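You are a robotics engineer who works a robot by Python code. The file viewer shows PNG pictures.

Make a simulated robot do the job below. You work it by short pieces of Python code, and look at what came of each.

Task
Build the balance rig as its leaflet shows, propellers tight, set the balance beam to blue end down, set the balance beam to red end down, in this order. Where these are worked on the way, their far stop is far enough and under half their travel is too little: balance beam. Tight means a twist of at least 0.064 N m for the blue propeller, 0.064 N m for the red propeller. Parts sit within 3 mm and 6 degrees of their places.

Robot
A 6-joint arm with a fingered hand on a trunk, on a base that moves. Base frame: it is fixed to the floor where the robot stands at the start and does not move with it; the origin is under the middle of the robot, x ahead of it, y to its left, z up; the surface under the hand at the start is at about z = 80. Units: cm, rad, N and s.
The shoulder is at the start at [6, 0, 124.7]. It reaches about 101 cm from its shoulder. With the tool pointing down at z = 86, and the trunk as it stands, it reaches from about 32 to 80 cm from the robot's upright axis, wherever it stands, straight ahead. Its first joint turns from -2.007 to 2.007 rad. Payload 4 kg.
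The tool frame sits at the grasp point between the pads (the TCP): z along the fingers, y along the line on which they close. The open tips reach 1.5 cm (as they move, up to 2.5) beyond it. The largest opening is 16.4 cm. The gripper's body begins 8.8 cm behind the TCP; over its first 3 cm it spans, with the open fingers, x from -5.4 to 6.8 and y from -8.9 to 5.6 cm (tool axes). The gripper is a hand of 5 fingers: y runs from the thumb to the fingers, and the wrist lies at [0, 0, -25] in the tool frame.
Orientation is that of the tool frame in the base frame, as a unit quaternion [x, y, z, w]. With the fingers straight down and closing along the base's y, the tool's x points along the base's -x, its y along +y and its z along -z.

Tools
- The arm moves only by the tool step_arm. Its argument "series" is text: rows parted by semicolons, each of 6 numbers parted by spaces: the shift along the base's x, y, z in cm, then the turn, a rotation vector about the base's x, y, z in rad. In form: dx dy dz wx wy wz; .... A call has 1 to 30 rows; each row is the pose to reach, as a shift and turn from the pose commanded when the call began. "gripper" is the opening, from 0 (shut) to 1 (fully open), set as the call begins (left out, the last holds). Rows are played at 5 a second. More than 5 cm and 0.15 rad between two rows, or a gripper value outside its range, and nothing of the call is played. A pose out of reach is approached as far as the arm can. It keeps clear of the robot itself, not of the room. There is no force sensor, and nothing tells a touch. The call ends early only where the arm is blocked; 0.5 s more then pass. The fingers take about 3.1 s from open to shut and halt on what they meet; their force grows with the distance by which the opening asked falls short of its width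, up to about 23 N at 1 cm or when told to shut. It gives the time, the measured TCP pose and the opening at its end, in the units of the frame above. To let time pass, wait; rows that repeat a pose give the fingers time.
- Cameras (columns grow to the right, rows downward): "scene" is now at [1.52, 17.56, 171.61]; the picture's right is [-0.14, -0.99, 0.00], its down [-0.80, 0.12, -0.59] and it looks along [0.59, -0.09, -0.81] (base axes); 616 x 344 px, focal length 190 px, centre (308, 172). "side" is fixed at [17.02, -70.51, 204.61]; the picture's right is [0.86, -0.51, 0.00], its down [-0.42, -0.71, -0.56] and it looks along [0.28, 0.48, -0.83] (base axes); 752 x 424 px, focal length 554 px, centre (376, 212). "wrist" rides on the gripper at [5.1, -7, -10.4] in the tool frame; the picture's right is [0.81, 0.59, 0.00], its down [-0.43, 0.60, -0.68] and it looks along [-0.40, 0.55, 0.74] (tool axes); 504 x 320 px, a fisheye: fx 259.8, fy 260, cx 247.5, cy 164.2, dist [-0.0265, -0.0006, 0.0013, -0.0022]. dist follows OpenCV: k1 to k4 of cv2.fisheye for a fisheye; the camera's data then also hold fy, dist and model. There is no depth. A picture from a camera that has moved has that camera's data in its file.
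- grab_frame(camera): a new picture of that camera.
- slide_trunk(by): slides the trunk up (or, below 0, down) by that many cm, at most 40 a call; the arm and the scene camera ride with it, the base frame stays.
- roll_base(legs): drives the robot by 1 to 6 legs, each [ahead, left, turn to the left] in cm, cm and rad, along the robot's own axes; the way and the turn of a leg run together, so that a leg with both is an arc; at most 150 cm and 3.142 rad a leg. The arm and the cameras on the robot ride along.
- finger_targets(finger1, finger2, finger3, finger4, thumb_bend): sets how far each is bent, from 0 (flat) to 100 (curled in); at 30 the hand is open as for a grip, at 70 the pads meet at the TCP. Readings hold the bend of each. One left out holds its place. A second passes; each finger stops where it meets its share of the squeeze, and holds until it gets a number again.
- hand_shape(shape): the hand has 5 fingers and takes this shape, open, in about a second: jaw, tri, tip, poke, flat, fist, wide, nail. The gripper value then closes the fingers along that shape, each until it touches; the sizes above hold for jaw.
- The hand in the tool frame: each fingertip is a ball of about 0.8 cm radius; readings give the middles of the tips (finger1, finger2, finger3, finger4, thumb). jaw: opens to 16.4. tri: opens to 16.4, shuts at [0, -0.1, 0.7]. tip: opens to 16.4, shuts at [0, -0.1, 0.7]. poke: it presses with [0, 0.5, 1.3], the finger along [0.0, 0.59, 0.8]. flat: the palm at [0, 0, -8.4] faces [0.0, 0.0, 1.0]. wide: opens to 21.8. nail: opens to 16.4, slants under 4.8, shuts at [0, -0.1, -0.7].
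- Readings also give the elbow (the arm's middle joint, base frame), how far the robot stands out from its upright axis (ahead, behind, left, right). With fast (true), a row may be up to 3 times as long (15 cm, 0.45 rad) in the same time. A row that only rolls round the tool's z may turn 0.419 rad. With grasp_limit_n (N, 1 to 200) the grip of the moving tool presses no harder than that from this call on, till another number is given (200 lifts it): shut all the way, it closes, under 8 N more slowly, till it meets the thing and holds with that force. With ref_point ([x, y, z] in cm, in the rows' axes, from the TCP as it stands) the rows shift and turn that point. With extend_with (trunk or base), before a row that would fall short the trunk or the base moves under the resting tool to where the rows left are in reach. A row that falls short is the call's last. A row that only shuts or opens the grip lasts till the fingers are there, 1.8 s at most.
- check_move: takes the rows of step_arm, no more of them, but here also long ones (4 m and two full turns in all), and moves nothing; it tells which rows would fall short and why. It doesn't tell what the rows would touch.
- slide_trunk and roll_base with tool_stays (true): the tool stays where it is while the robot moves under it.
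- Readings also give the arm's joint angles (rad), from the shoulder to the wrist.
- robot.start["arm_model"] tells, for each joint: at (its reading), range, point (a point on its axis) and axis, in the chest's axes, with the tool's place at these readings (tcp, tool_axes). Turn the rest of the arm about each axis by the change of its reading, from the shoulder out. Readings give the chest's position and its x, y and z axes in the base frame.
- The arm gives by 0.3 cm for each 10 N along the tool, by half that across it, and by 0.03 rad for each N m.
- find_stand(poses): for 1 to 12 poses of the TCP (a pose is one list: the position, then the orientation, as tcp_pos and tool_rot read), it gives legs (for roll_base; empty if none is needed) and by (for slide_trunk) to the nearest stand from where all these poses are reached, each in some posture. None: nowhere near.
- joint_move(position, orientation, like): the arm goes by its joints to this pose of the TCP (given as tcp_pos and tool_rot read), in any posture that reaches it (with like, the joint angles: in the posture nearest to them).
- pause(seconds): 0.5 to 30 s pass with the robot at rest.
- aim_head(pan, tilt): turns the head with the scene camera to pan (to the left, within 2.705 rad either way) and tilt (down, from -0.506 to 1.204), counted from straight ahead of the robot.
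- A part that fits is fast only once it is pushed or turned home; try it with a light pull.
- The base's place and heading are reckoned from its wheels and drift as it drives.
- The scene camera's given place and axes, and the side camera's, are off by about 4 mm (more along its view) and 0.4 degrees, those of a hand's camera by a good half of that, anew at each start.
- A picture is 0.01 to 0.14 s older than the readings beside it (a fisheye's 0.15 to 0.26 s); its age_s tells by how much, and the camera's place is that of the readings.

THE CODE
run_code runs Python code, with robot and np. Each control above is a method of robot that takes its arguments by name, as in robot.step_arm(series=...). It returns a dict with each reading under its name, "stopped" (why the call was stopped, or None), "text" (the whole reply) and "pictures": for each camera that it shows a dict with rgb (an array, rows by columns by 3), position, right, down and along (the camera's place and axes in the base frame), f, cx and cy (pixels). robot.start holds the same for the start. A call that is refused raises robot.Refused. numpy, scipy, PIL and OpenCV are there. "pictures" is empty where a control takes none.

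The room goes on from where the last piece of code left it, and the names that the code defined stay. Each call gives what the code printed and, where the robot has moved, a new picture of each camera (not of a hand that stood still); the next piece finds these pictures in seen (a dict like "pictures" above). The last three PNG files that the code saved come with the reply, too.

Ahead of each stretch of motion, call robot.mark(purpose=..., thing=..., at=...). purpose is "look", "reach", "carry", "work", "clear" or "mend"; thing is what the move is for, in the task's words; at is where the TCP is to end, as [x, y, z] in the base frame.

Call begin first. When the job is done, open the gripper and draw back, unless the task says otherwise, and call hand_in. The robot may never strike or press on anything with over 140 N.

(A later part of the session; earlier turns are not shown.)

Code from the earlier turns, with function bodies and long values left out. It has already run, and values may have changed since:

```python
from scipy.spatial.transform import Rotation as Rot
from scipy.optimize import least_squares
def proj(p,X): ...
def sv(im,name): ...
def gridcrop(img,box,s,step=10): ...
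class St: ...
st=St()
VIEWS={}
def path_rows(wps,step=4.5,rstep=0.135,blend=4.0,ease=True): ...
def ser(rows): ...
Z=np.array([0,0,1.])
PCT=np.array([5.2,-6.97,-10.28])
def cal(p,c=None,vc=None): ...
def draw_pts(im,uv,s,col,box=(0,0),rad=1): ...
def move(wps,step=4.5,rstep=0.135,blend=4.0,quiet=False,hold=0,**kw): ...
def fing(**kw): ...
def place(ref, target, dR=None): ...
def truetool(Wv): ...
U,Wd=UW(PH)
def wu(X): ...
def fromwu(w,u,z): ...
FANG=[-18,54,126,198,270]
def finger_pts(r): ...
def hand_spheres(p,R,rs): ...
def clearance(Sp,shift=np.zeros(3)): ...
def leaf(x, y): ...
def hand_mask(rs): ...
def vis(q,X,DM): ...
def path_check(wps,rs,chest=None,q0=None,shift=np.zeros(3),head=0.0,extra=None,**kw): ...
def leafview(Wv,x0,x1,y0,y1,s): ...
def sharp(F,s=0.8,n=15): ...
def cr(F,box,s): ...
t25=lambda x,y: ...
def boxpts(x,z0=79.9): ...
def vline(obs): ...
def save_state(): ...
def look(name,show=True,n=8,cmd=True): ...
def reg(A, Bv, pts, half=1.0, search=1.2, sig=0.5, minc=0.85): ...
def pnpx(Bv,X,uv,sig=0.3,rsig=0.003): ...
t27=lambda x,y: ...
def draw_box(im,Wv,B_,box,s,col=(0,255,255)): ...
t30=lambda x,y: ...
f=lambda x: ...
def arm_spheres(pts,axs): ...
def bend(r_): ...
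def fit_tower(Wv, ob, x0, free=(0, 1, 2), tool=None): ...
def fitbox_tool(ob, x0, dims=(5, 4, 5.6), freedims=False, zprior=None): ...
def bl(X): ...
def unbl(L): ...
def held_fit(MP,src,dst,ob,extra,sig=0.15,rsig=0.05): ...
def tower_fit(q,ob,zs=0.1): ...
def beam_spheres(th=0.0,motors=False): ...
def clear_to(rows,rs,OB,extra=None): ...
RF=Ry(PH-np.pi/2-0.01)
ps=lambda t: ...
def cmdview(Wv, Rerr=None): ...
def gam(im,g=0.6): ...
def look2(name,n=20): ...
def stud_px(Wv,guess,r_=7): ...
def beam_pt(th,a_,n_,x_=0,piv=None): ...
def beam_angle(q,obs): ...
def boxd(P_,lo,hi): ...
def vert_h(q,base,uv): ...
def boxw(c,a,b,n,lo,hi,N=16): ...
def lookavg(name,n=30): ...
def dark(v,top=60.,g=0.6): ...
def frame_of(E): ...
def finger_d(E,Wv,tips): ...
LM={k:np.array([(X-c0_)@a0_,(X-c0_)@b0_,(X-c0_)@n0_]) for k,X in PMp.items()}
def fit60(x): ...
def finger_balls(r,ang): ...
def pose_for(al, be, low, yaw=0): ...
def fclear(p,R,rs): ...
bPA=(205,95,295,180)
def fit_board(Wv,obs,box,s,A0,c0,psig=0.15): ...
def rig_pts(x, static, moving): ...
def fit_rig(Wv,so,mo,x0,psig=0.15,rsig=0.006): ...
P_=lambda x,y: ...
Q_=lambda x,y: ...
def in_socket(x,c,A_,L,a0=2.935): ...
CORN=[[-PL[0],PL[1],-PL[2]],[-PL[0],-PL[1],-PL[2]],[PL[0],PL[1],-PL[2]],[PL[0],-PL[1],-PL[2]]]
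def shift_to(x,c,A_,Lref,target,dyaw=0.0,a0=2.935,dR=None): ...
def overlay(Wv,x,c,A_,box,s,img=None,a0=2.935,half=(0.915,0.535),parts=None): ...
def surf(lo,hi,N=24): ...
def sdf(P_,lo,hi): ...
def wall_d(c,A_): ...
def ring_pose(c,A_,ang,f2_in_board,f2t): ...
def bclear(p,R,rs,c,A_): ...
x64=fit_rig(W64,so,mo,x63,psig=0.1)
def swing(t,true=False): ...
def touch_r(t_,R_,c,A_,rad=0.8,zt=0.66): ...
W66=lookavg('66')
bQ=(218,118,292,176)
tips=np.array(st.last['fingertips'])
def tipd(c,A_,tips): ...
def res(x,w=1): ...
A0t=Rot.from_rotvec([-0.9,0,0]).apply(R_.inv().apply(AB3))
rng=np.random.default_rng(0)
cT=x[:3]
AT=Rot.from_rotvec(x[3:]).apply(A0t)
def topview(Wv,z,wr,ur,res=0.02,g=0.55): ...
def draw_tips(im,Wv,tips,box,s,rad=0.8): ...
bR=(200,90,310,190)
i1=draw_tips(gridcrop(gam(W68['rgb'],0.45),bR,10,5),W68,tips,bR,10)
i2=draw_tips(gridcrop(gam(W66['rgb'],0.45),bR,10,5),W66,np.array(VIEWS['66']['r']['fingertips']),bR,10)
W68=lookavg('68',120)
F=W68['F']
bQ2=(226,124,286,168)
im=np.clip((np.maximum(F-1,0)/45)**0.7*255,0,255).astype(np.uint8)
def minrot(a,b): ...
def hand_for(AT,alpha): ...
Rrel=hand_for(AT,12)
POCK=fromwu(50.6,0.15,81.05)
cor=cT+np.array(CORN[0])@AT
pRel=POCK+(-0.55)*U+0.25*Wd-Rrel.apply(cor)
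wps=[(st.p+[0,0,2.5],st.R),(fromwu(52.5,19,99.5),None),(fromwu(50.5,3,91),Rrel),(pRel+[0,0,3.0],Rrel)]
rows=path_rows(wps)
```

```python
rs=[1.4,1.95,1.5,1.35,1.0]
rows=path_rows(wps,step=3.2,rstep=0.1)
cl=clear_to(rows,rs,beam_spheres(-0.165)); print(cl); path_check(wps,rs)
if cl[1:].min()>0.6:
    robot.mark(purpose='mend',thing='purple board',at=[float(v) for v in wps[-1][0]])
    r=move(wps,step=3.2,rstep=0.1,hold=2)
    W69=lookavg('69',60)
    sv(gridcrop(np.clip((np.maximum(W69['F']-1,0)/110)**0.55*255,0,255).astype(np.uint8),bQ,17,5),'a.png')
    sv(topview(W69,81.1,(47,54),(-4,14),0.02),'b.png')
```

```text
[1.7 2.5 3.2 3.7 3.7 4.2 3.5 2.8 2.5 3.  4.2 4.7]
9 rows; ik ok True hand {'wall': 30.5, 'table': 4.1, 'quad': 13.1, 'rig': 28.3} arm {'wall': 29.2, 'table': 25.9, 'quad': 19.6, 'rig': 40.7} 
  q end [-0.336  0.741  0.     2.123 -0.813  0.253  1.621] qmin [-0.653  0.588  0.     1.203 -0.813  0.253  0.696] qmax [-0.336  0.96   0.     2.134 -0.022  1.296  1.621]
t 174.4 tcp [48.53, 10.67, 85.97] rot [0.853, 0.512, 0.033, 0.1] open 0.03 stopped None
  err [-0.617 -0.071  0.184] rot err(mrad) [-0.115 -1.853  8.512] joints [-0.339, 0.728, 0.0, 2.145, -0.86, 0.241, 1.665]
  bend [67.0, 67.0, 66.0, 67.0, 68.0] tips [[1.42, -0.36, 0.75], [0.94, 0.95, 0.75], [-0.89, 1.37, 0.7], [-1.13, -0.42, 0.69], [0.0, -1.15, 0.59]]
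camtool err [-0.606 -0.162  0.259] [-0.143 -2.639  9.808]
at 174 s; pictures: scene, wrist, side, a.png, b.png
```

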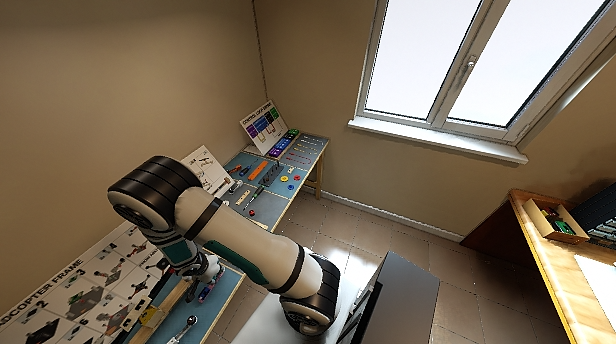

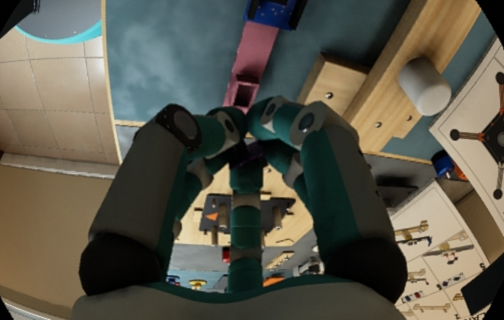

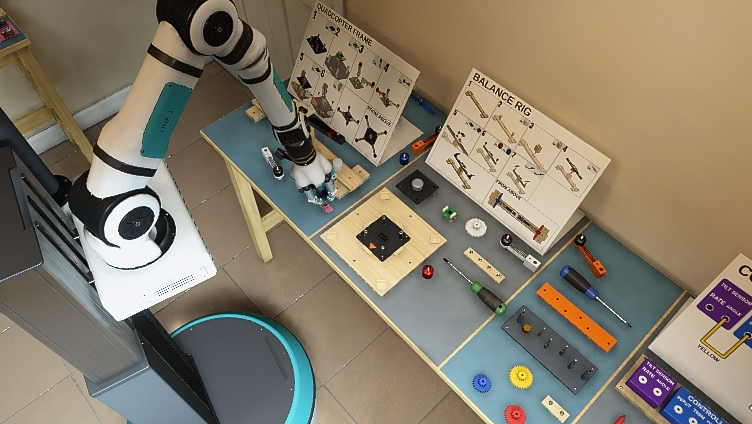

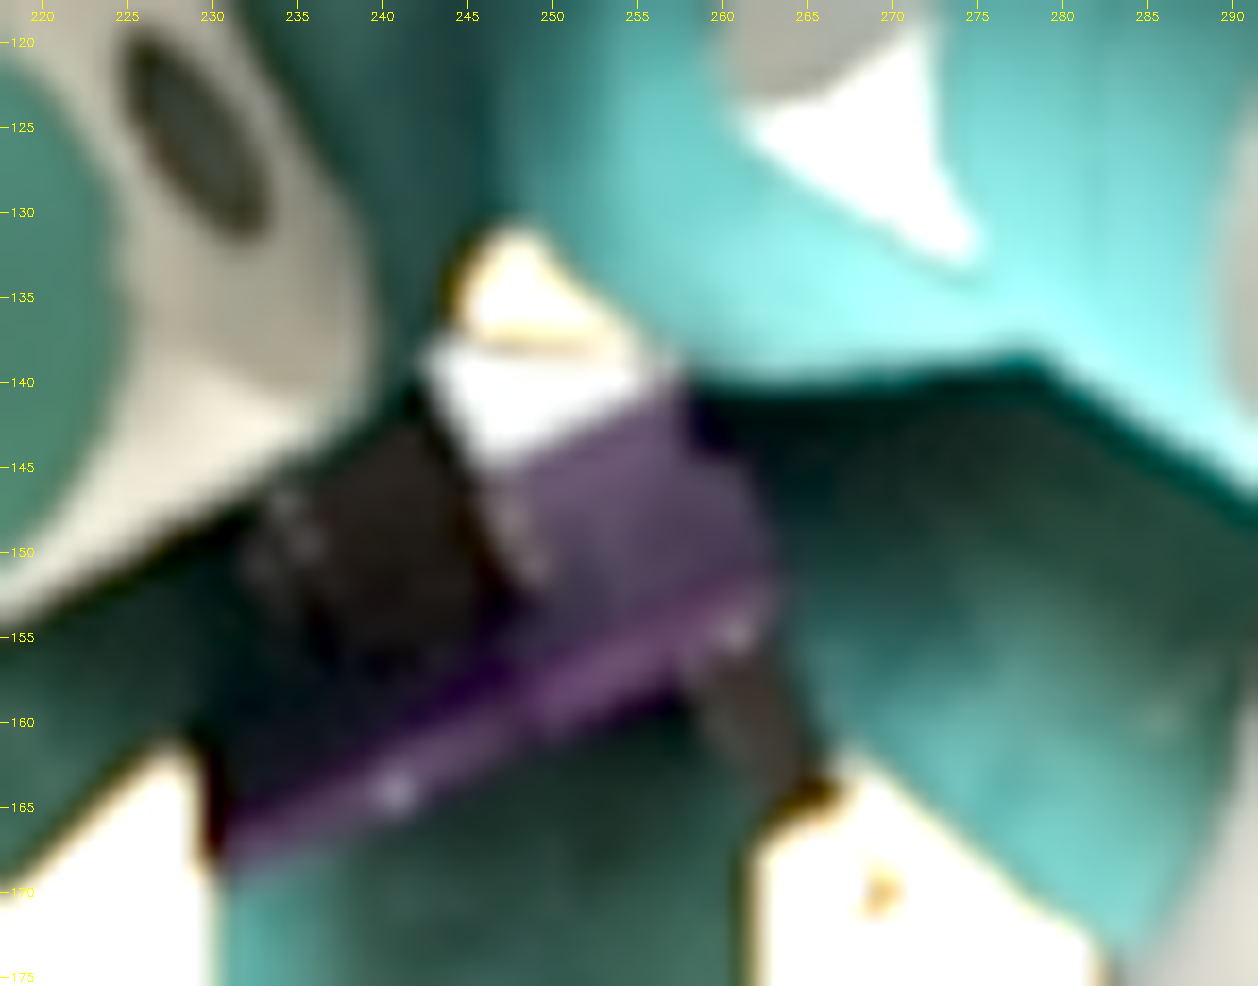

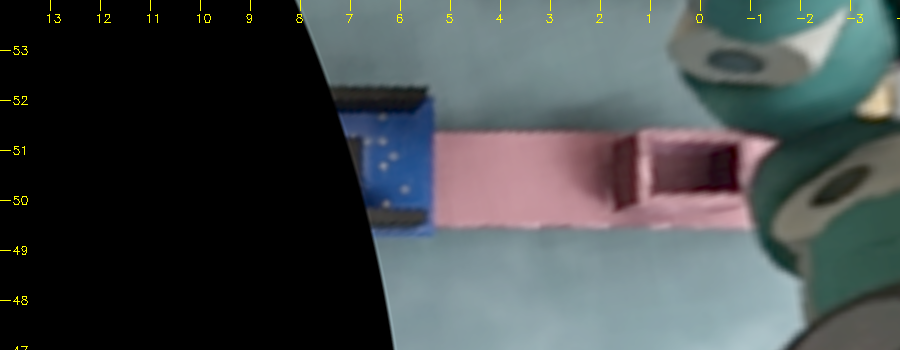

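```python
tips=np.array(st.last['fingertips']); t_,R_=truetool(W69); q=cal(W69)
im=np.clip((np.maximum(W69['F']-1,0)/80)**0.55*255,0,255).astype(np.uint8)
ob=[([1.19,.98,-.08],(263.2,152.8),1),([1.19,-.98,-.08],(230.0,167.5),1),([.92,.95,.67],(266.8,164.2),0.7),([.92,.68,.67],(262,166),0.5),([-1.19,.98,-.16],(257.8,139.8),0.8),([.636,.235,-.91],(241.5,139),0.4),([.636,.235,-.16],(247,152),0.3)]
def res(x,w=1):
    c=x[:3]; A_=Rot.from_rotvec(x[3:]).apply(A0t)
    X=t_+R_.apply(c+np.array([o[0] for o in ob])@A_)
    e=((proj(q,X)-np.array([o[1] for o in ob]))*np.array([o[2] for o in ob])[:,None]/0.5).ravel()
    d=tipd(c,A_,tips).min(1)
    return np.r_[e,w*np.minimum(d-0.72,0)/0.08,w*np.maximum(d-0.8,0)/0.2]
n0=np.array([-0.157,0.9,-0.4]); a0=np.array([0.35,-0.3,-0.9]); a0-=n0*(a0@n0)/(n0@n0); a0/=np.linalg.norm(a0); n0/=np.linalg.norm(n0); A0t=np.array([a0,np.cross(n0,a0),n0])
print(np.linalg.det(AT),np.linalg.det(A0t))
if np.linalg.det(AT)<0: A0t[1]*=-1
best=[]
for i in range(20):
    s=least_squares(res,np.r_[np.array([0,0.5,0.7])+rng.normal(0,.4,3),rng.normal(0,.15,3)],loss='soft_l1'); best.append((s.cost,s.x))
best.sort(key=lambda a:a[0])
for c_,x in best[::4]: print(round(c_,1),x.round(2))
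x=best[0][1]; cT=x[:3]; AT=Rot.from_rotvec(x[3:]).apply(A0t); print(cT,AT,res(x).round(1)); print(tipd(cT,AT,tips).round(2)); print(((tips-cT)@AT.T).round(2))
print('corners tool',(cT+np.array([[1.19,.98,-.16],[-1.19,.98,-.16],[1.19,-.98,0],[-1.19,-.98,0]]+CORN)@AT).round(2))
print(np.round(st.R.apply(AT)@np.array([U,Wd,Z]).T,2))
sv(draw_tips(overlay(W69,x64,t_+R_.apply(cT),R_.apply(AT),bQ,17,img=im),W69,tips,bQ,17),'a.png')
```

```text
-1.0000000000000024 1.0
10.4 [-0.4   0.61  0.41  0.06  0.08  0.01]
10.4 [-0.4   0.61  0.41  0.06  0.08  0.01]
10.4 [-0.4   0.61  0.41  0.06  0.08  0.01]
10.4 [-0.4   0.61  0.41  0.06  0.08  0.01]
10.4 [-0.4   0.61  0.41  0.06  0.08  0.01]
[-0.395  0.611  0.41 ] [[ 0.286 -0.268 -0.92 ]
 [ 0.938  0.276  0.211]
 [-0.197  0.923 -0.33 ]] [ 0.1 -0.  -4.  -0.2  0.5 -0.5  0.4 -0.2 -0.4 -0.2  1.1  1.7  0.8  1.
  0.  -3.5 -0.2 -0.5  0.   2.6  0.   0.   0.   0.3]
[[1.32 1.48 1.35]
 [0.44 0.47 1.19]
 [0.7  0.87 0.86]
 [0.7  1.83 0.68]
 [1.6  1.92 0.85]]
[[ 0.47  1.51 -1.37]
 [-0.02  1.42 -0.06]
 [-0.61 -0.19  0.7 ]
 [-0.19 -0.91 -0.9 ]
 [ 0.42 -0.08 -1.76]]
corners tool [[ 0.9   0.41 -0.43]
 [ 0.21  1.05  1.76]
 [-0.97  0.02 -0.89]
 [-1.65  0.66  1.3 ]
 [-0.18  0.01  1.35]
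 [-0.62 -0.12  1.25]
 [ 0.19 -0.33  0.18]
 [-0.25 -0.46  0.08]]
[[ 0.54 -0.13  0.83]
 [ 0.5   0.85 -0.19]
 [-0.68  0.52  0.52]]
at 174 s; pictures: a.png
```

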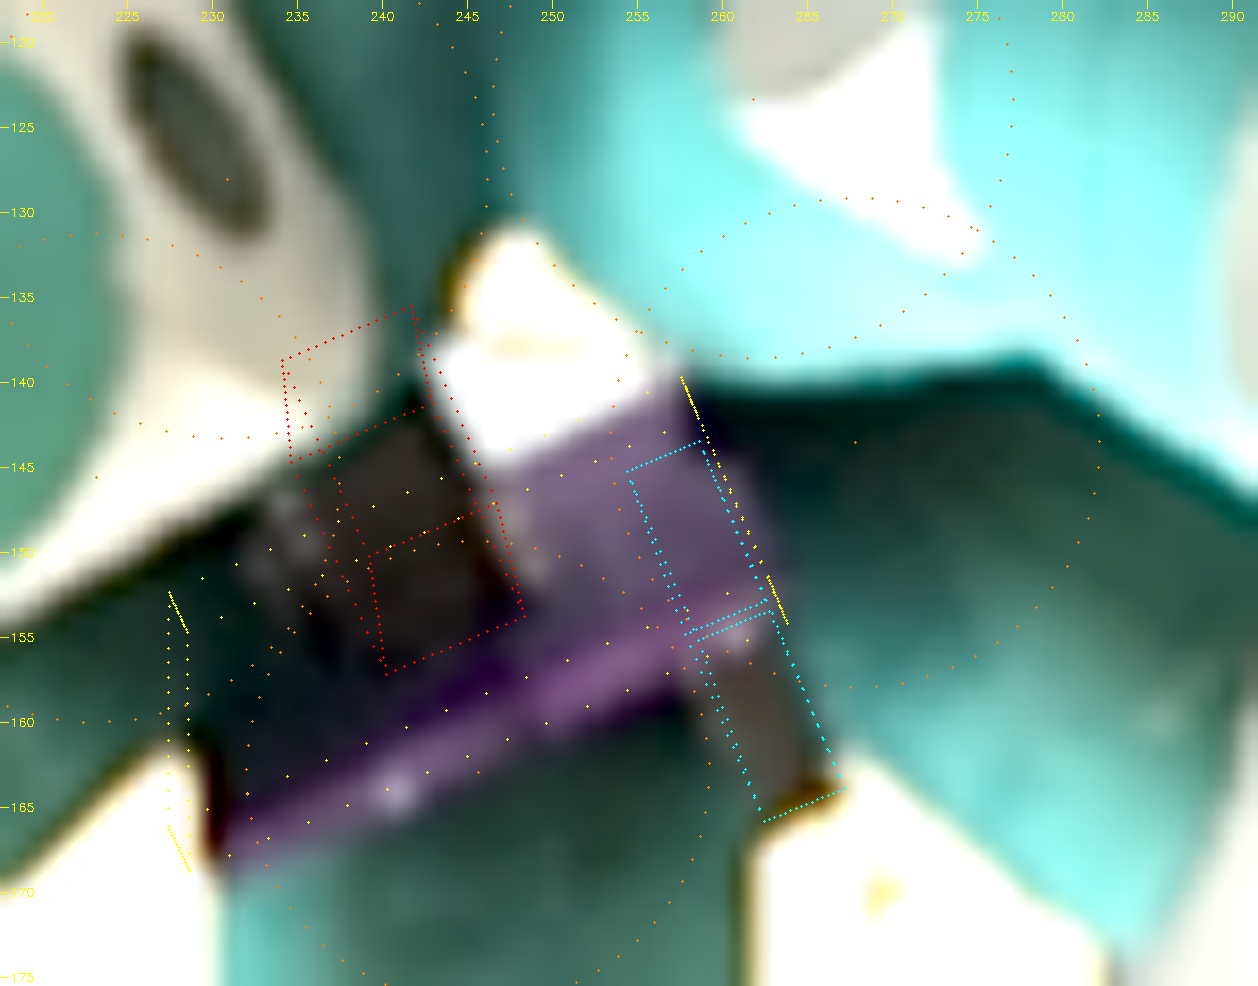

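```python
def res2(x):
    c=x[:3]; A_=Rot.from_rotvec(x[3:]).apply(A0t)
    X=t_+R_.apply(c+np.array([o[0] for o in ob])@A_)
    e=((proj(q,X)-np.array([o[1] for o in ob]))*np.array([o[2] for o in ob])[:,None]/0.7).ravel()
    d=tipd(c,A_,tips).min(1)
    return np.r_[e,(d[1:4]-[0.5,0.68,0.68])/0.12]
s=least_squares(res2,x); J=s.jac; print(s.x,np.sqrt(np.diag(np.linalg.inv(J.T@J))),s.fun.round(1))
cT=s.x[:3]; AT=Rot.from_rotvec(s.x[3:]).apply(A0t); print(np.linalg.norm(cT-PCT),((tips-cT)@AT.T).round(2))
# pocket from this view
ip=topview(W69,81.05,(49,52.4),(-2,3),0.005); sv(ip,'a.png')
TF=np.array([U,Wd,Z])
PW=[([-1.0,-.68,-1.2],[-.85,.68,0]),([.85,-.68,-1.2],[1.0,.68,0]),([-1,-.68,-1.2],[1,-.53,0]),([-1,.53,-1.2],[1,.68,0]),([-2,-1,-1.2],[11,1,-.85]),([-30,-30,-3],[30,30,-1.2]),([5.2,-1.5,0],[9.8,1.5,.95])]
def pock_clear(p,R,rs):
    out=[]
    for r_,ang in zip(rs,FANG):
        Bs=finger_balls(r_,ang); L=(p+R.apply(Bs[:,:3])-POCK)@TF.T
        out.append(min((boxd(L,*w_)-Bs[:,3]).min() for w_ in PW))
    return np.array(out)
def pose_for(tau,lam,h,dx=0,dy=0):
    Ab=(Rot.from_rotvec(U*np.radians(lam))*Rot.from_rotvec(Wd*np.radians(tau))).apply(TF)
    R=Rot.from_matrix(Ab.T@AT); ref=cT+np.array([-.636,0,-.16])@AT
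    return POCK+(-0.85+dx)*U+dy*Wd+h*Z-R.apply(ref),R,Ab
for tau in [45,52,58,64,70]:
    for lam in [-10,0,10]:
        for h in np.arange(0,1.5,0.05):
            p,R,Ab=pose_for(tau,lam,h); c=pock_clear(p,R,[1.5,1.35,1.63,1.2,1.15])
            if c.min()>0: break
        low=((p+R.apply(cT+np.array([CORN[0],CORN[1],[-1.19,0,-.16]])@AT)-POCK)@TF.T).round(2)
        print(tau,lam,round(h,2),c.round(2),'tool z',(R.apply([0,0,1])@TF.T).round(2),low.tolist(),(Ab@TF.T)[0].round(2))
```

```text
[-0.507  0.799  0.67   0.077  0.075  0.009] [0.088 0.126 0.188 0.025 0.025 0.03 ] [ 0.2  0.  -1.3 -0.2  0.4 -0.7  0.4 -0.4 -0.4 -0.2  1.1  1.5  0.8  0.8
 -0.5 -0.7  0. ]
14.588896148130749 [[ 0.78  1.51 -1.47]
 [ 0.3   1.42 -0.16]
 [-0.28 -0.2   0.59]
 [ 0.12 -0.91 -1.02]
 [ 0.72 -0.07 -1.88]]
45 -10 1.15 [0.84 1.36 1.03 0.14 0.03] tool z [-0.43  0.37 -0.83] [[-0.32, 0.32, 0.67], [-0.32, -0.14, 0.59], [-1.24, 0.07, 0.76]] [ 0.71 -0.12  0.7 ]
45 0 1.15 [0.64 1.19 1.09 0.3  0.03] tool z [-0.43  0.22 -0.88] [[-0.32, 0.23, 0.62], [-0.32, -0.24, 0.62], [-1.24, -0.0, 0.76]] [ 0.71 -0.    0.71]
45 10 1.15 [0.43 1.01 1.13 0.45 0.04] tool z [-0.43  0.06 -0.9 ] [[-0.32, 0.14, 0.59], [-0.32, -0.32, 0.67], [-1.24, -0.07, 0.76]] [0.71 0.12 0.7 ]
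52 -10 0.9 [0.82 1.17 0.75 0.03 0.04] tool z [-0.32  0.37 -0.87] [[-0.26, 0.31, 0.49], [-0.26, -0.15, 0.4], [-1.19, 0.08, 0.47]] [ 0.62 -0.14  0.78]
52 0 0.85 [0.6  0.97 0.76 0.14 0.  ] tool z [-0.32  0.22 -0.92] [[-0.26, 0.23, 0.39], [-0.26, -0.24, 0.39], [-1.19, -0.0, 0.41]] [ 0.62 -0.    0.79]
52 10 0.85 [0.42 0.8  0.8  0.28 0.01] tool z [-0.32  0.05 -0.95] [[-0.26, 0.15, 0.35], [-0.26, -0.31, 0.44], [-1.19, -0.08, 0.42]] [0.62 0.14 0.78]
58 -10 0.75 [0.85 1.06 0.58 0.   0.11] tool z [-0.22  0.38 -0.9 ] [[-0.21, 0.3, 0.4], [-0.21, -0.16, 0.32], [-1.14, 0.08, 0.29]] [ 0.53 -0.15  0.84]
58 0 0.65 [0.6  0.82 0.54 0.05 0.03] tool z [-0.22  0.22 -0.95] [[-0.21, 0.23, 0.25], [-0.21, -0.24, 0.25], [-1.14, -0.0, 0.18]] [0.53 0.   0.85]
58 10 0.65 [0.44 0.66 0.58 0.19 0.03] tool z [-0.22  0.05 -0.97] [[-0.21, 0.16, 0.22], [-0.21, -0.3, 0.3], [-1.14, -0.08, 0.19]] [0.53 0.15 0.84]
64 -10 0.65 [0.93 0.99 0.45 0.02 0.22] tool z [-0.12  0.38 -0.92] [[-0.18, 0.29, 0.37], [-0.18, -0.17, 0.29], [-1.09, 0.09, 0.16]] [ 0.44 -0.16  0.89]
64 0 0.5 [0.64 0.71 0.36 0.02 0.09] tool z [-0.12  0.22 -0.97] [[-0.18, 0.23, 0.17], [-0.18, -0.24, 0.17], [-1.09, -0.0, 0.0]] [ 0.44 -0.    0.9 ]
64 10 0.45 [0.46 0.52 0.35 0.1  0.04] tool z [-0.12  0.05 -0.99] [[-0.18, 0.17, 0.09], [-0.18, -0.29, 0.17], [-1.09, -0.09, -0.04]] [0.44 0.16 0.89]
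70 -10 0.55 [1.   0.91 0.32 0.03 0.32] tool z [-0.02  0.38 -0.92] [[-0.15, 0.28, 0.34], [-0.15, -0.19, 0.26], [-1.04, 0.09, 0.04]] [ 0.34 -0.16  0.93]
70 0 0.4 [0.72 0.63 0.24 0.02 0.19] tool z [-0.02  0.22 -0.98] [[-0.15, 0.23, 0.14], [-0.15, -0.23, 0.14], [-1.04, 0.0, -0.12]] [ 0.34 -0.    0.94]
70 10 0.25 [0.48 0.38 0.14 0.01 0.05] tool z [-0.02  0.04 -1.  ] [[-0.15, 0.19, -0.04], [-0.15, -0.28, 0.04], [-1.04, -0.09, -0.26]] [0.34 0.16 0.93]
at 174 s; pictures: a.png
```

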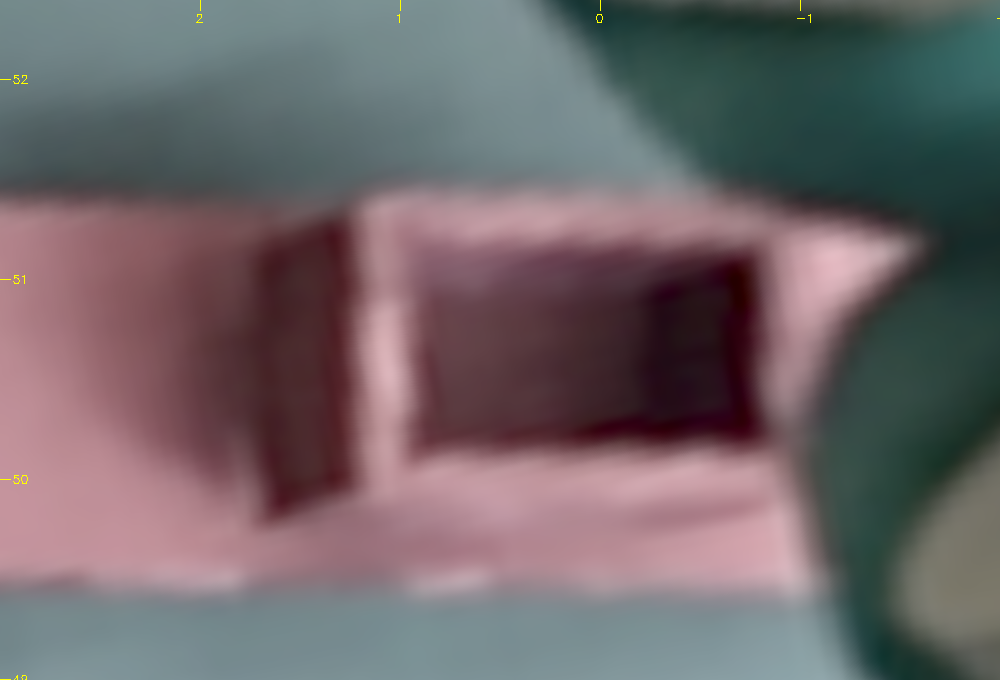

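```python
POCK=fromwu(50.65,0.1,81.05)
PW[:4]=[([-1.15,-.78,-1.2],[-.88,.78,0]),([.88,-.78,-1.2],[1.15,.78,0]),([-1.15,-.78,-1.2],[1.15,-.52,0]),([-1.15,.52,-1.2],[1.15,.78,0])]
for tau,lam in [(50,5),(54,5),(54,10),(58,5)]:
    for h in np.arange(0,1.5,0.05):
        p,R,Ab=pose_for(tau,lam,h,dx=-0.1); c=pock_clear(p,R,[2.3,1.35,1.63,1.2,2.3])
        if c.min()>0: break
    print(tau,lam,h,c.round(2),pock_clear(p,R,[2.3,2.3,1.63,2.3,2.3]).round(2),((p+R.apply(cT+np.array([CORN[0],CORN[1],[-1.19,0,-.16]])@AT)-POCK)@TF.T).round(2).tolist())
p,R,Ab=pose_for(54,5,0.7+1.0,dx=-0.1,dy=0.05)
path_check([(p,R)],[2.3,1.35,1.63,1.2,2.3])
robot.mark(purpose='mend',thing='purple board',at=[float(v) for v in p])
fing(finger1=63,thumb_bend=62)
r=move([(p,R)],step=1.5,rstep=0.1,hold=2)
W70=lookavg('70',60); tips=np.array(st.last['fingertips']); t_,R_=truetool(W70)
im=np.clip((np.maximum(W70['F']-1,0)/130)**0.55*255,0,255).astype(np.uint8)
bS=(205,85,300,180)
o=overlay(W70,x64,t_+R_.apply(cT),R_.apply(AT),bS,11,img=im)
draw_pts(o,proj(cal(W70),boxw(POCK,U,Wd,Z,[-.88,-.52,-.01],[.88,.52,0])),11,(0,255,0),bS,1)
sv(o,'a.png'); sv(topview(W70,81.05,(47,54),(-4,14),0.02),'b.png')
```

```text
50 5 0.7000000000000001 [0.76 0.69 0.64 0.01 0.14] [0.76 1.33 0.64 0.55 0.14] [[-0.38, 0.19, 0.2], [-0.38, -0.28, 0.24], [-1.31, -0.04, 0.28]]
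54 5 0.65 [0.83 0.67 0.57 0.03 0.3 ] [0.83 1.29 0.57 0.56 0.3 ] [[-0.34, 0.2, 0.19], [-0.34, -0.27, 0.23], [-1.28, -0.04, 0.2]]
54 10 0.55 [0.7  0.5  0.49 0.01 0.25] [0.7  1.13 0.49 0.59 0.25] [[-0.34, 0.15, 0.08], [-0.34, -0.31, 0.16], [-1.28, -0.08, 0.11]]
58 5 0.55 [0.87 0.61 0.45 0.01 0.36] [0.87 1.21 0.45 0.54 0.36] [[-0.31, 0.2, 0.13], [-0.31, -0.27, 0.17], [-1.24, -0.04, 0.08]]
6 rows; ik ok True hand {'wall': 44.6, 'table': 1.6, 'quad': 15.7, 'rig': 28.2} arm {'wall': 47.2, 'table': 23.1, 'quad': 27.6, 'rig': 40.0} 
  q end [-0.412  0.828  0.     2.061 -1.075  0.356  2.482] qmin [-0.412  0.751  0.     2.061 -1.075  0.261  1.735] qmax [-0.346  0.828  0.     2.115 -0.86   0.356  2.482]
t 175.3 tcp [48.55, 10.71, 85.98] rot [0.852, 0.513, 0.033, 0.101] open 1.23 stopped None
  err [-0.597 -0.031  0.194] rot err(mrad) [-2.088 -2.734 11.176] joints [-0.34, 0.728, 0.0, 2.145, -0.86, 0.243, 1.665]
  bend [63.0, 68.0, 66.0, 67.0, 62.0] tips [[2.06, -0.74, 0.62], [0.94, 0.94, 0.62], [-0.96, 1.32, 0.63], [-1.37, -0.56, 0.64], [0.04, -2.41, 0.62]]
t 177.2 tcp [49.22, 11.11, 83.84] rot [0.95, 0.266, 0.061, 0.149] open 1.26 stopped None
  err [-0.456 -0.012  0.08 ] rot err(mrad) [-1.785 -1.279  9.8  ] joints [-0.415, 0.815, 0.0, 2.087, -1.122, 0.347, 2.524]
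  bend [63.0, 68.0, 66.0, 67.0, 62.0] tips [[2.06, -0.74, 0.62], [0.94, 0.94, 0.62], [-0.96, 1.32, 0.63], [-1.33, -0.4, 0.64], [0.04, -2.41, 0.62]]
camtool err [-0.52  -0.021  0.247] [ 0.014 -4.045 12.78 ]
at 177 s; pictures: scene, wrist, side, a.png, b.png
```

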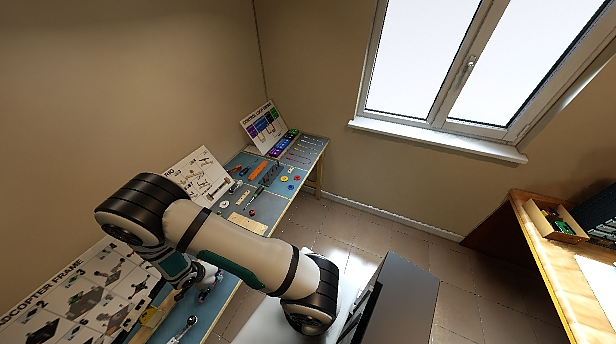

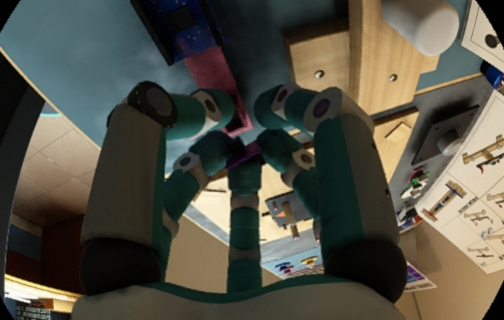

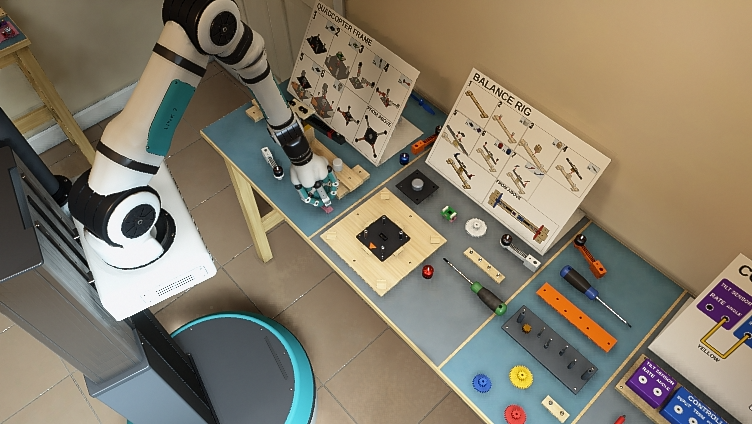

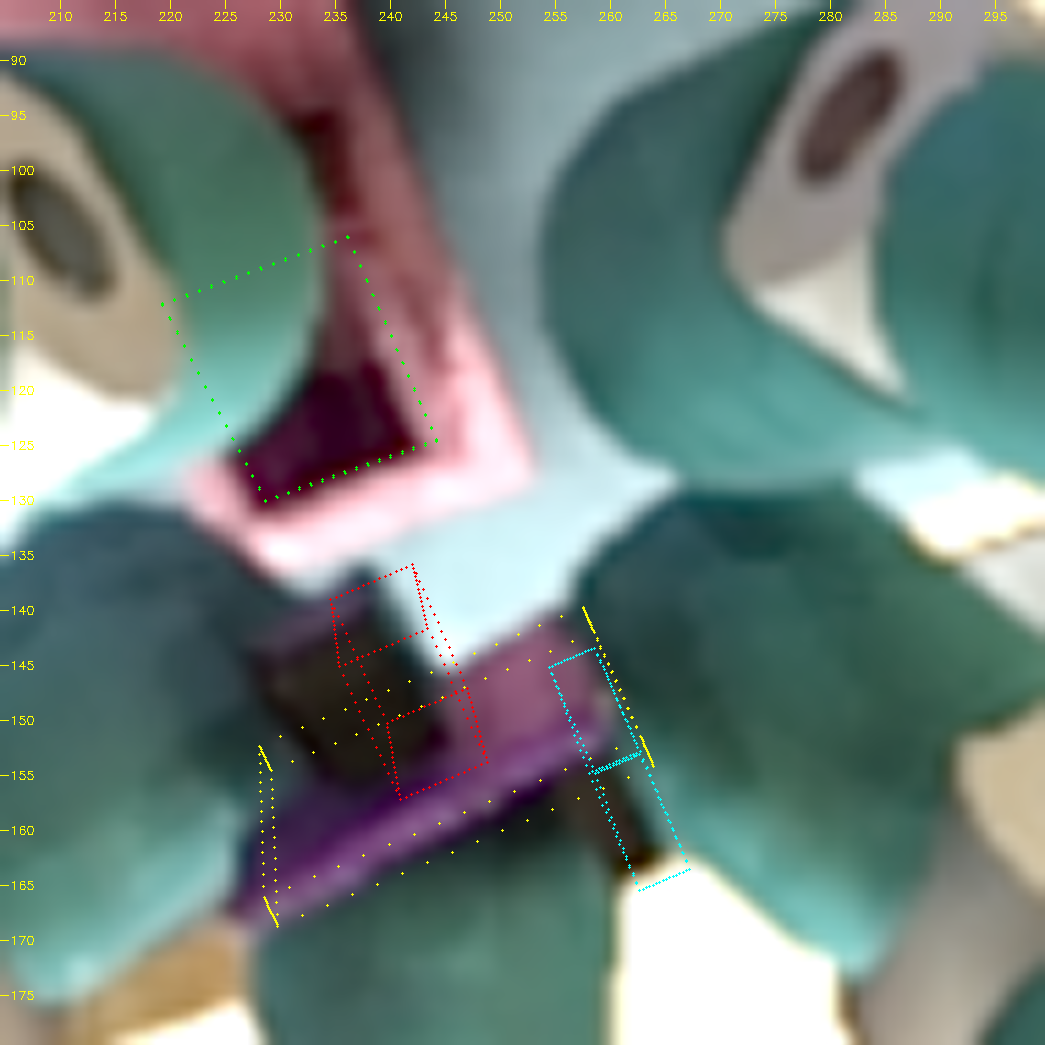

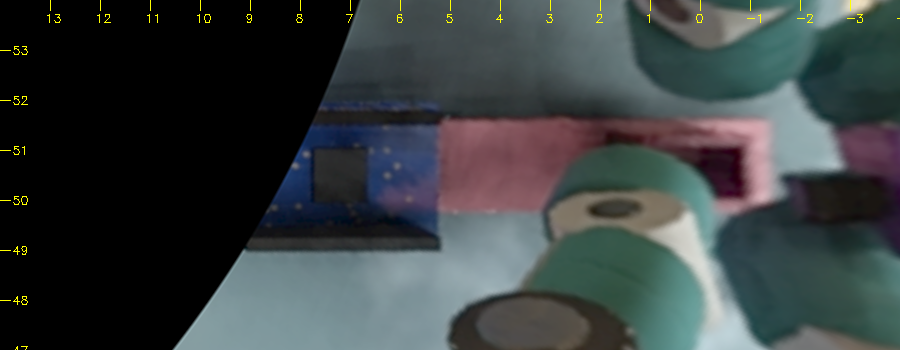

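```python
q=cal(W70)
ob=[([1.19,.98,-.08],(260.8,151.3),0.6),([1.19,-.98,-.08],(226.3,167.3),0.8),([.92,.95,.67],(264,162.8),0.7),([.92,.68,.67],(260,164.6),0.5),([-1.19,.98,-.16],(255.6,139.0),0.7),([-.636,.235,-.91],(238.8,135.8),0.7),([.636,.235,-.16],(246,152),0.4)]
A0t=AT.copy(); s=least_squares(res2,np.r_[cT,0,0,0]); print(s.x,s.fun.round(1))
cT=s.x[:3]; AT=Rot.from_rotvec(s.x[3:]).apply(A0t); print(np.linalg.norm(cT-PCT),((tips-cT)@AT.T).round(2))
POCK=POCK-0.05*Wd
Ab=st.R.apply(AT); print((Ab@TF.T).round(2))
ref=st.p+st.R.apply(cT+np.array([-.636,0,-.16])@AT); print(((ref-POCK)@TF.T).round(2))
yaw=np.arctan2(-(Ab[0]@Wd),Ab[0]@U); print('yaw',np.degrees(yaw))
p,R=place(ref,POCK-0.95*U+0.04*Wd+0.68*Z,Rot.from_rotvec(Z*0))
print(pock_clear(p,R,[2.2,1.35,1.63,1.39,2.4]).round(2),((p+R.apply(cT+np.array(CORN+[[-1.19,.98,-.16],[-1.19,-.98,-.16],[0,0.176,-.12]])@AT)-POCK)@TF.T).round(2))
robot.mark(purpose='mend',thing='purple board',at=[float(v) for v in p])
r=move([(p,R)],step=0.6,hold=1)
W71=lookavg('71',40); tips=np.array(st.last['fingertips']); t_,R_=truetool(W71)
im=np.clip((np.maximum(W71['F']-1,0)/130)**0.55*255,0,255).astype(np.uint8)
o=overlay(W71,x64,t_+R_.apply(cT),R_.apply(AT),bS,11,img=im)
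draw_pts(o,proj(cal(W71),boxw(POCK,U,Wd,Z,[-.88,-.52,-.01],[.88,.52,0])),11,(0,255,0),bS,1)
sv(o,'a.png')
```

```text
[-0.573  0.65   0.605 -0.012 -0.008 -0.032] [-0.5  0.3 -0.2 -0.2  0.7 -0.3  0.1 -0.  -0.4  0.2  0.4 -0.3 -0.1  0.6
  0.2 -0.  -0. ]
14.487083709249532 [[ 1.12  2.15 -1.72]
 [ 0.34  1.5   0.02]
 [-0.32 -0.2   0.68]
 [ 0.04 -0.96 -0.87]
 [ 1.01 -0.16 -2.95]]
[[ 0.6   0.06  0.79]
 [ 0.03  0.99 -0.1 ]
 [-0.8   0.08  0.6 ]]
[-0.83 -0.02  1.72]
yaw -6.04209709217312
[0.87 0.75 0.6  0.03 0.27] [[-0.35  0.21  0.21]
 [-0.36 -0.25  0.25]
 [ 0.42  0.29  1.22]
 [ 0.41 -0.17  1.26]
 [-1.26  0.98  0.14]
 [-1.31 -0.97  0.34]
 [-0.59  0.26  1.19]]
t 178.3 tcp [49.28, 11.09, 83.13] rot [0.95, 0.267, 0.062, 0.149] open 1.18 stopped None
  err [-0.476  0.073  0.408] rot err(mrad) [-1.382 -2.886 11.997] joints [-0.412, 0.841, 0.0, 2.072, -1.154, 0.342, 2.553]
  bend [63.0, 67.0, 66.0, 67.0, 62.0] tips [[2.06, -0.74, 0.62], [1.13, 0.89, 0.59], [-1.01, 1.32, 0.66], [-1.19, -0.45, 0.7], [0.0, -2.28, 0.59]]
camtool err [-0.522  0.161  0.423] [ 1.097 -4.577 12.207]
at 178 s; pictures: scene, wrist, side, a.png
```

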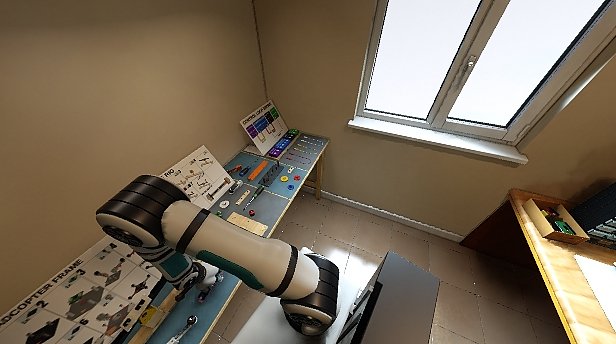

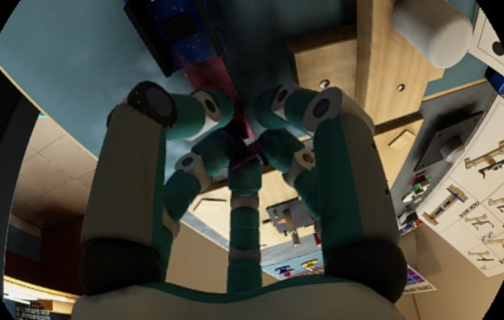

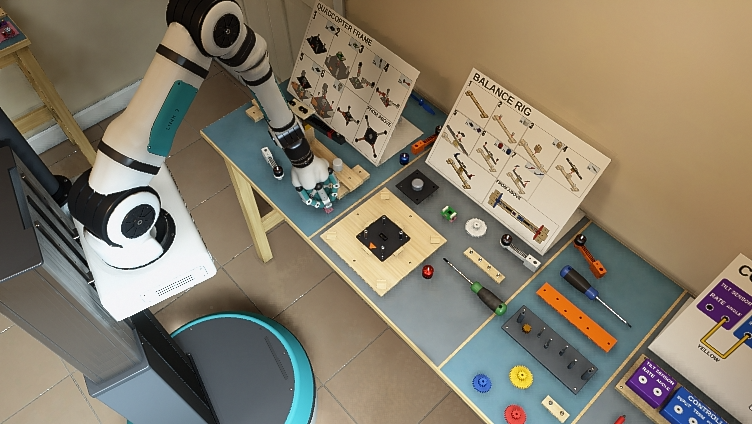

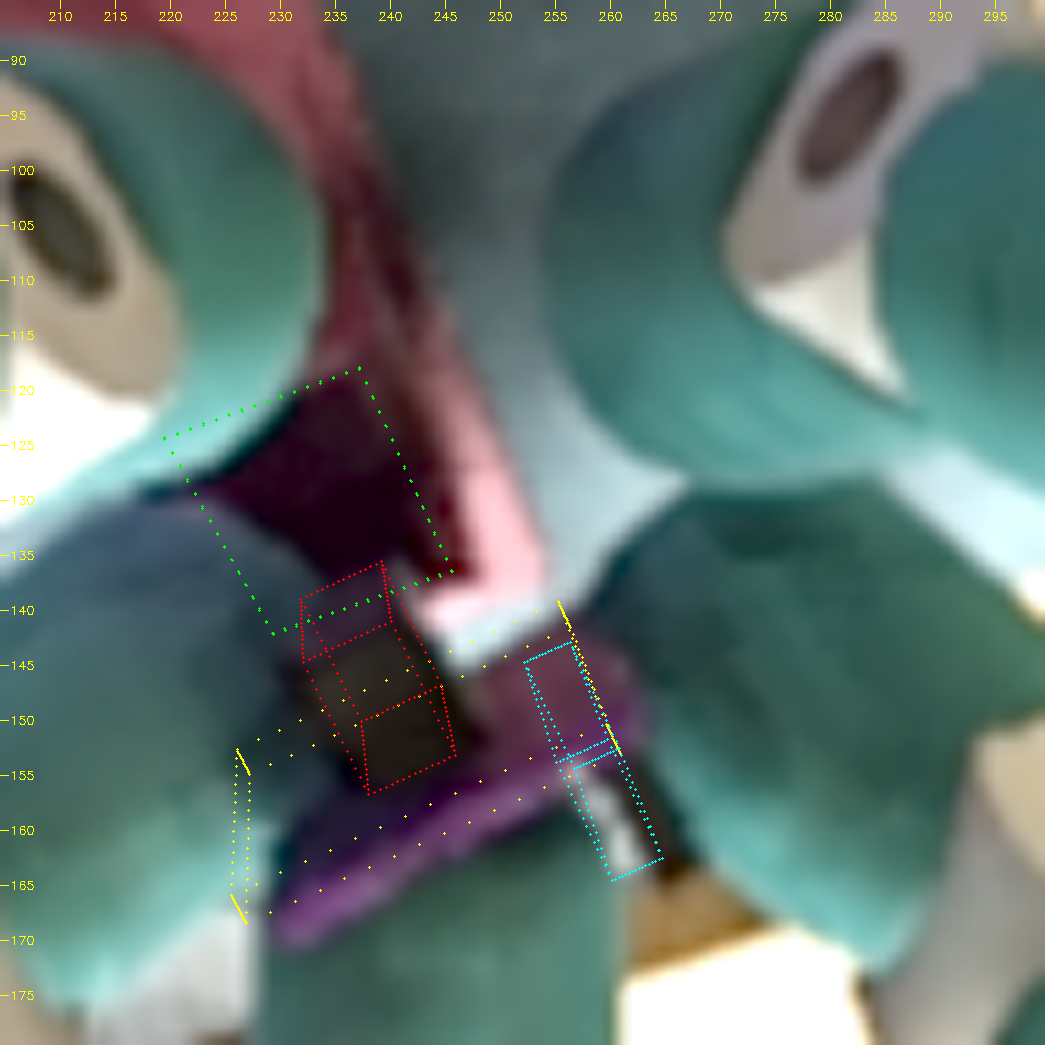

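```python
fing(finger2=62,finger4=61)
W72=lookavg('72',40)
im=np.clip((np.maximum(W72['F']-1,0)/130)**0.55*255,0,255).astype(np.uint8)
o=gridcrop(im,bS,11,5)
draw_pts(o,proj(cal(W72),boxw(POCK,U,Wd,Z,[-.88,-.52,-.01],[.88,.52,0])),11,(0,255,0),bS,1)
sv(o,'a.png')
```

```text
t 179.6 tcp [49.18, 11.19, 82.93] rot [0.95, 0.267, 0.061, 0.149] open 1.23 stopped None
  err [-0.576  0.173  0.208] rot err(mrad) [-1.905 -0.982 11.701] joints [-0.414, 0.845, 0.0, 2.073, -1.164, 0.34, 2.566]
  bend [63.0, 62.0, 66.0, 61.0, 62.0] tips [[2.06, -0.74, 0.62], [1.59, 2.06, 0.72], [-0.9, 1.45, 0.7], [-2.57, -0.81, 0.69], [0.06, -2.47, 0.59]]
camtool err [-0.599  0.061  0.126] [-0.371 -1.065 13.08 ]
at 180 s; pictures: scene, wrist, side, a.png
```

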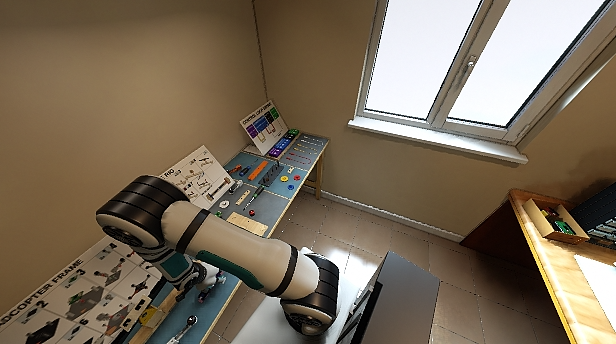

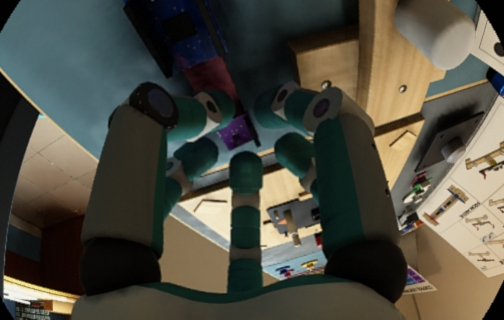

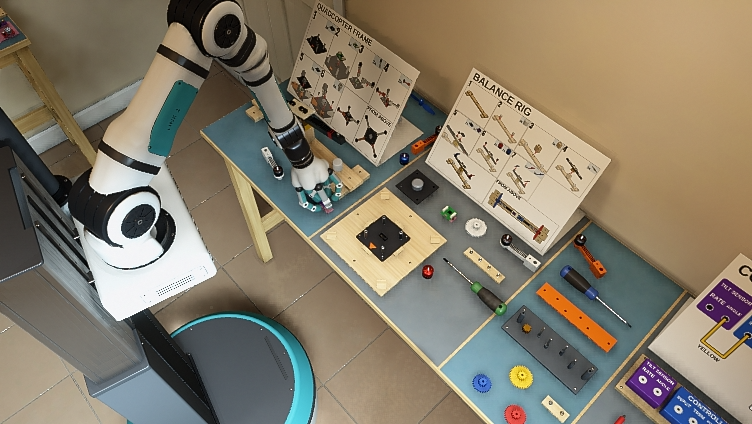

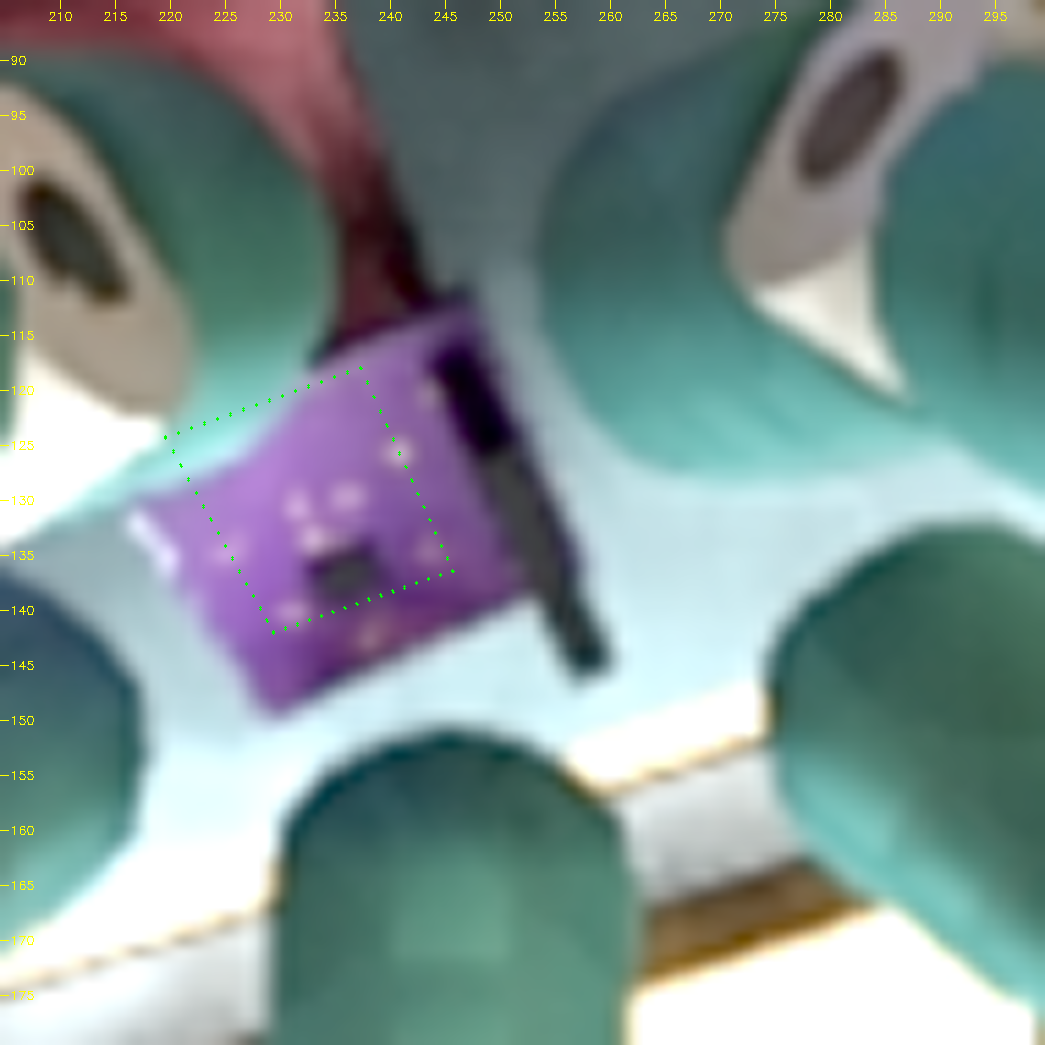

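```python
obs=[(LM['fr'],(268,722),1),(LM['bl'],(470,297),0.8),(LM['chip'],(345,575),1),(LM['d1'],(226,552),0.01),(LM['d5'],(226,552),0.01),(LM['d6'],(298,505),1),(LM['d2'],(348,497),1),(LM['d3'],(399,453),1),(LM['d9'],(430,392),0.8),(LM['d4'],(430,550),0.3),([-.92,.815,.67],(592,678),1),([.92,.815,0],(450,342),0.7)]
cP,AP=fit_board(W72,obs,bS,11,TF.copy(),POCK+0.16*Z)
print(((cP-POCK)@TF.T).round(2),(AP@TF.T).round(2))
tips=np.array(st.last['fingertips']); finger_d(np.array([cP,cP+AP[2],cP+AP[0]]),W72,tips)
sv(overlay(W72,x64,cP,AP,bS,11,img=im),'a.png')
print(finger_pts(1.0))
def pinch_pose(c,A_,beta=10,gap=0.0,lift=0.0):
    a,b,n=A_; be=np.radians(beta)
    y=np.cos(be)*b-np.sin(be)*n; z=-np.sin(be)*b-np.cos(be)*n; R=Rot.from_matrix(np.array([np.cross(y,z),y,z]).T)
    return c+np.array([0,-0.11-gap,0.8+lift])@A_-R.apply([0,-1.03,0.66]),R
for th in [-9.4,-22]:
    xx=x64.copy(); xx[6]=np.radians(th); _,M_,Am=rig_pts(xx,[[0,0,0]],[[2.935,0,3.04]])
    p,R=pinch_pose(M_[0],Am); path_check([(p+[0,0,6],R),(p,R)],[4.9,1,1,4.9,1])
```

```text
board [ 0.219  0.057  0.104 -0.118  0.004  0.02 ] [-0.1  1.4 -0.4  0.9  0.3 -0.5  0.  -0.   0.1  0.   0.1 -0.9  0.1 -0.2
  0.   0.1 -0.4  0.2  0.1  0.2 -0.1 -0.3  0.5  0.3]
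[0.01 0.23 0.26] [[ 0.99 -0.02 -0.11]
 [ 0.02  1.   -0.03]
 [ 0.11  0.03  0.99]]
f1 [1.3  1.93 0.88] pcb 1.3 hdr 1.07 plug 2.01
f2 [-1.48  2.3   1.34] pcb 1.9 hdr 1.61 plug 2.61
f3 [-1.68 -0.23  0.97] pcb 1.09 hdr 1.23 plug 1.52
f4 [-0.09 -2.45  0.32] pcb 1.51 hdr 3.13 plug 2.18
th [ 2.3  -0.45  0.32] pcb 1.15 hdr 1.78 plug 1.7
[(4.3, -9.3, 1.25), (np.float64(4.271999999999999), np.float64(-3.71), 1.2), (np.float64(2.1799999999999997), np.float64(-1.16), 1.0), (1.0, np.float64(0.7), 0.92)]
12 rows; ik ok True hand {'wall': 30.7, 'table': 1.8, 'quad': 11.7, 'rig': 27.9} arm {'wall': 29.6, 'table': 23.3, 'quad': 18.7, 'rig': 39.7} 
  q end [-0.668  0.994  0.     1.195 -0.074  1.183  0.503] qmin [-0.668  0.75   0.     1.195 -0.967  0.361  0.501] qmax [-0.426  0.994  0.     2.031 -0.073  1.21   2.318]
12 rows; ik ok True hand {'wall': 30.7, 'table': 1.8, 'quad': 10.9, 'rig': 27.9} arm {'wall': 29.4, 'table': 23.2, 'quad': 17.3, 'rig': 39.6} 
  q end [-0.745  1.123  0.     1.014 -0.238  1.364  0.654] qmin [-0.745  0.797  0.     1.014 -0.951  0.377  0.649] qmax [-0.432  1.123  0.     2.022 -0.237  1.386  2.308]
at 180 s; pictures: a.png
```

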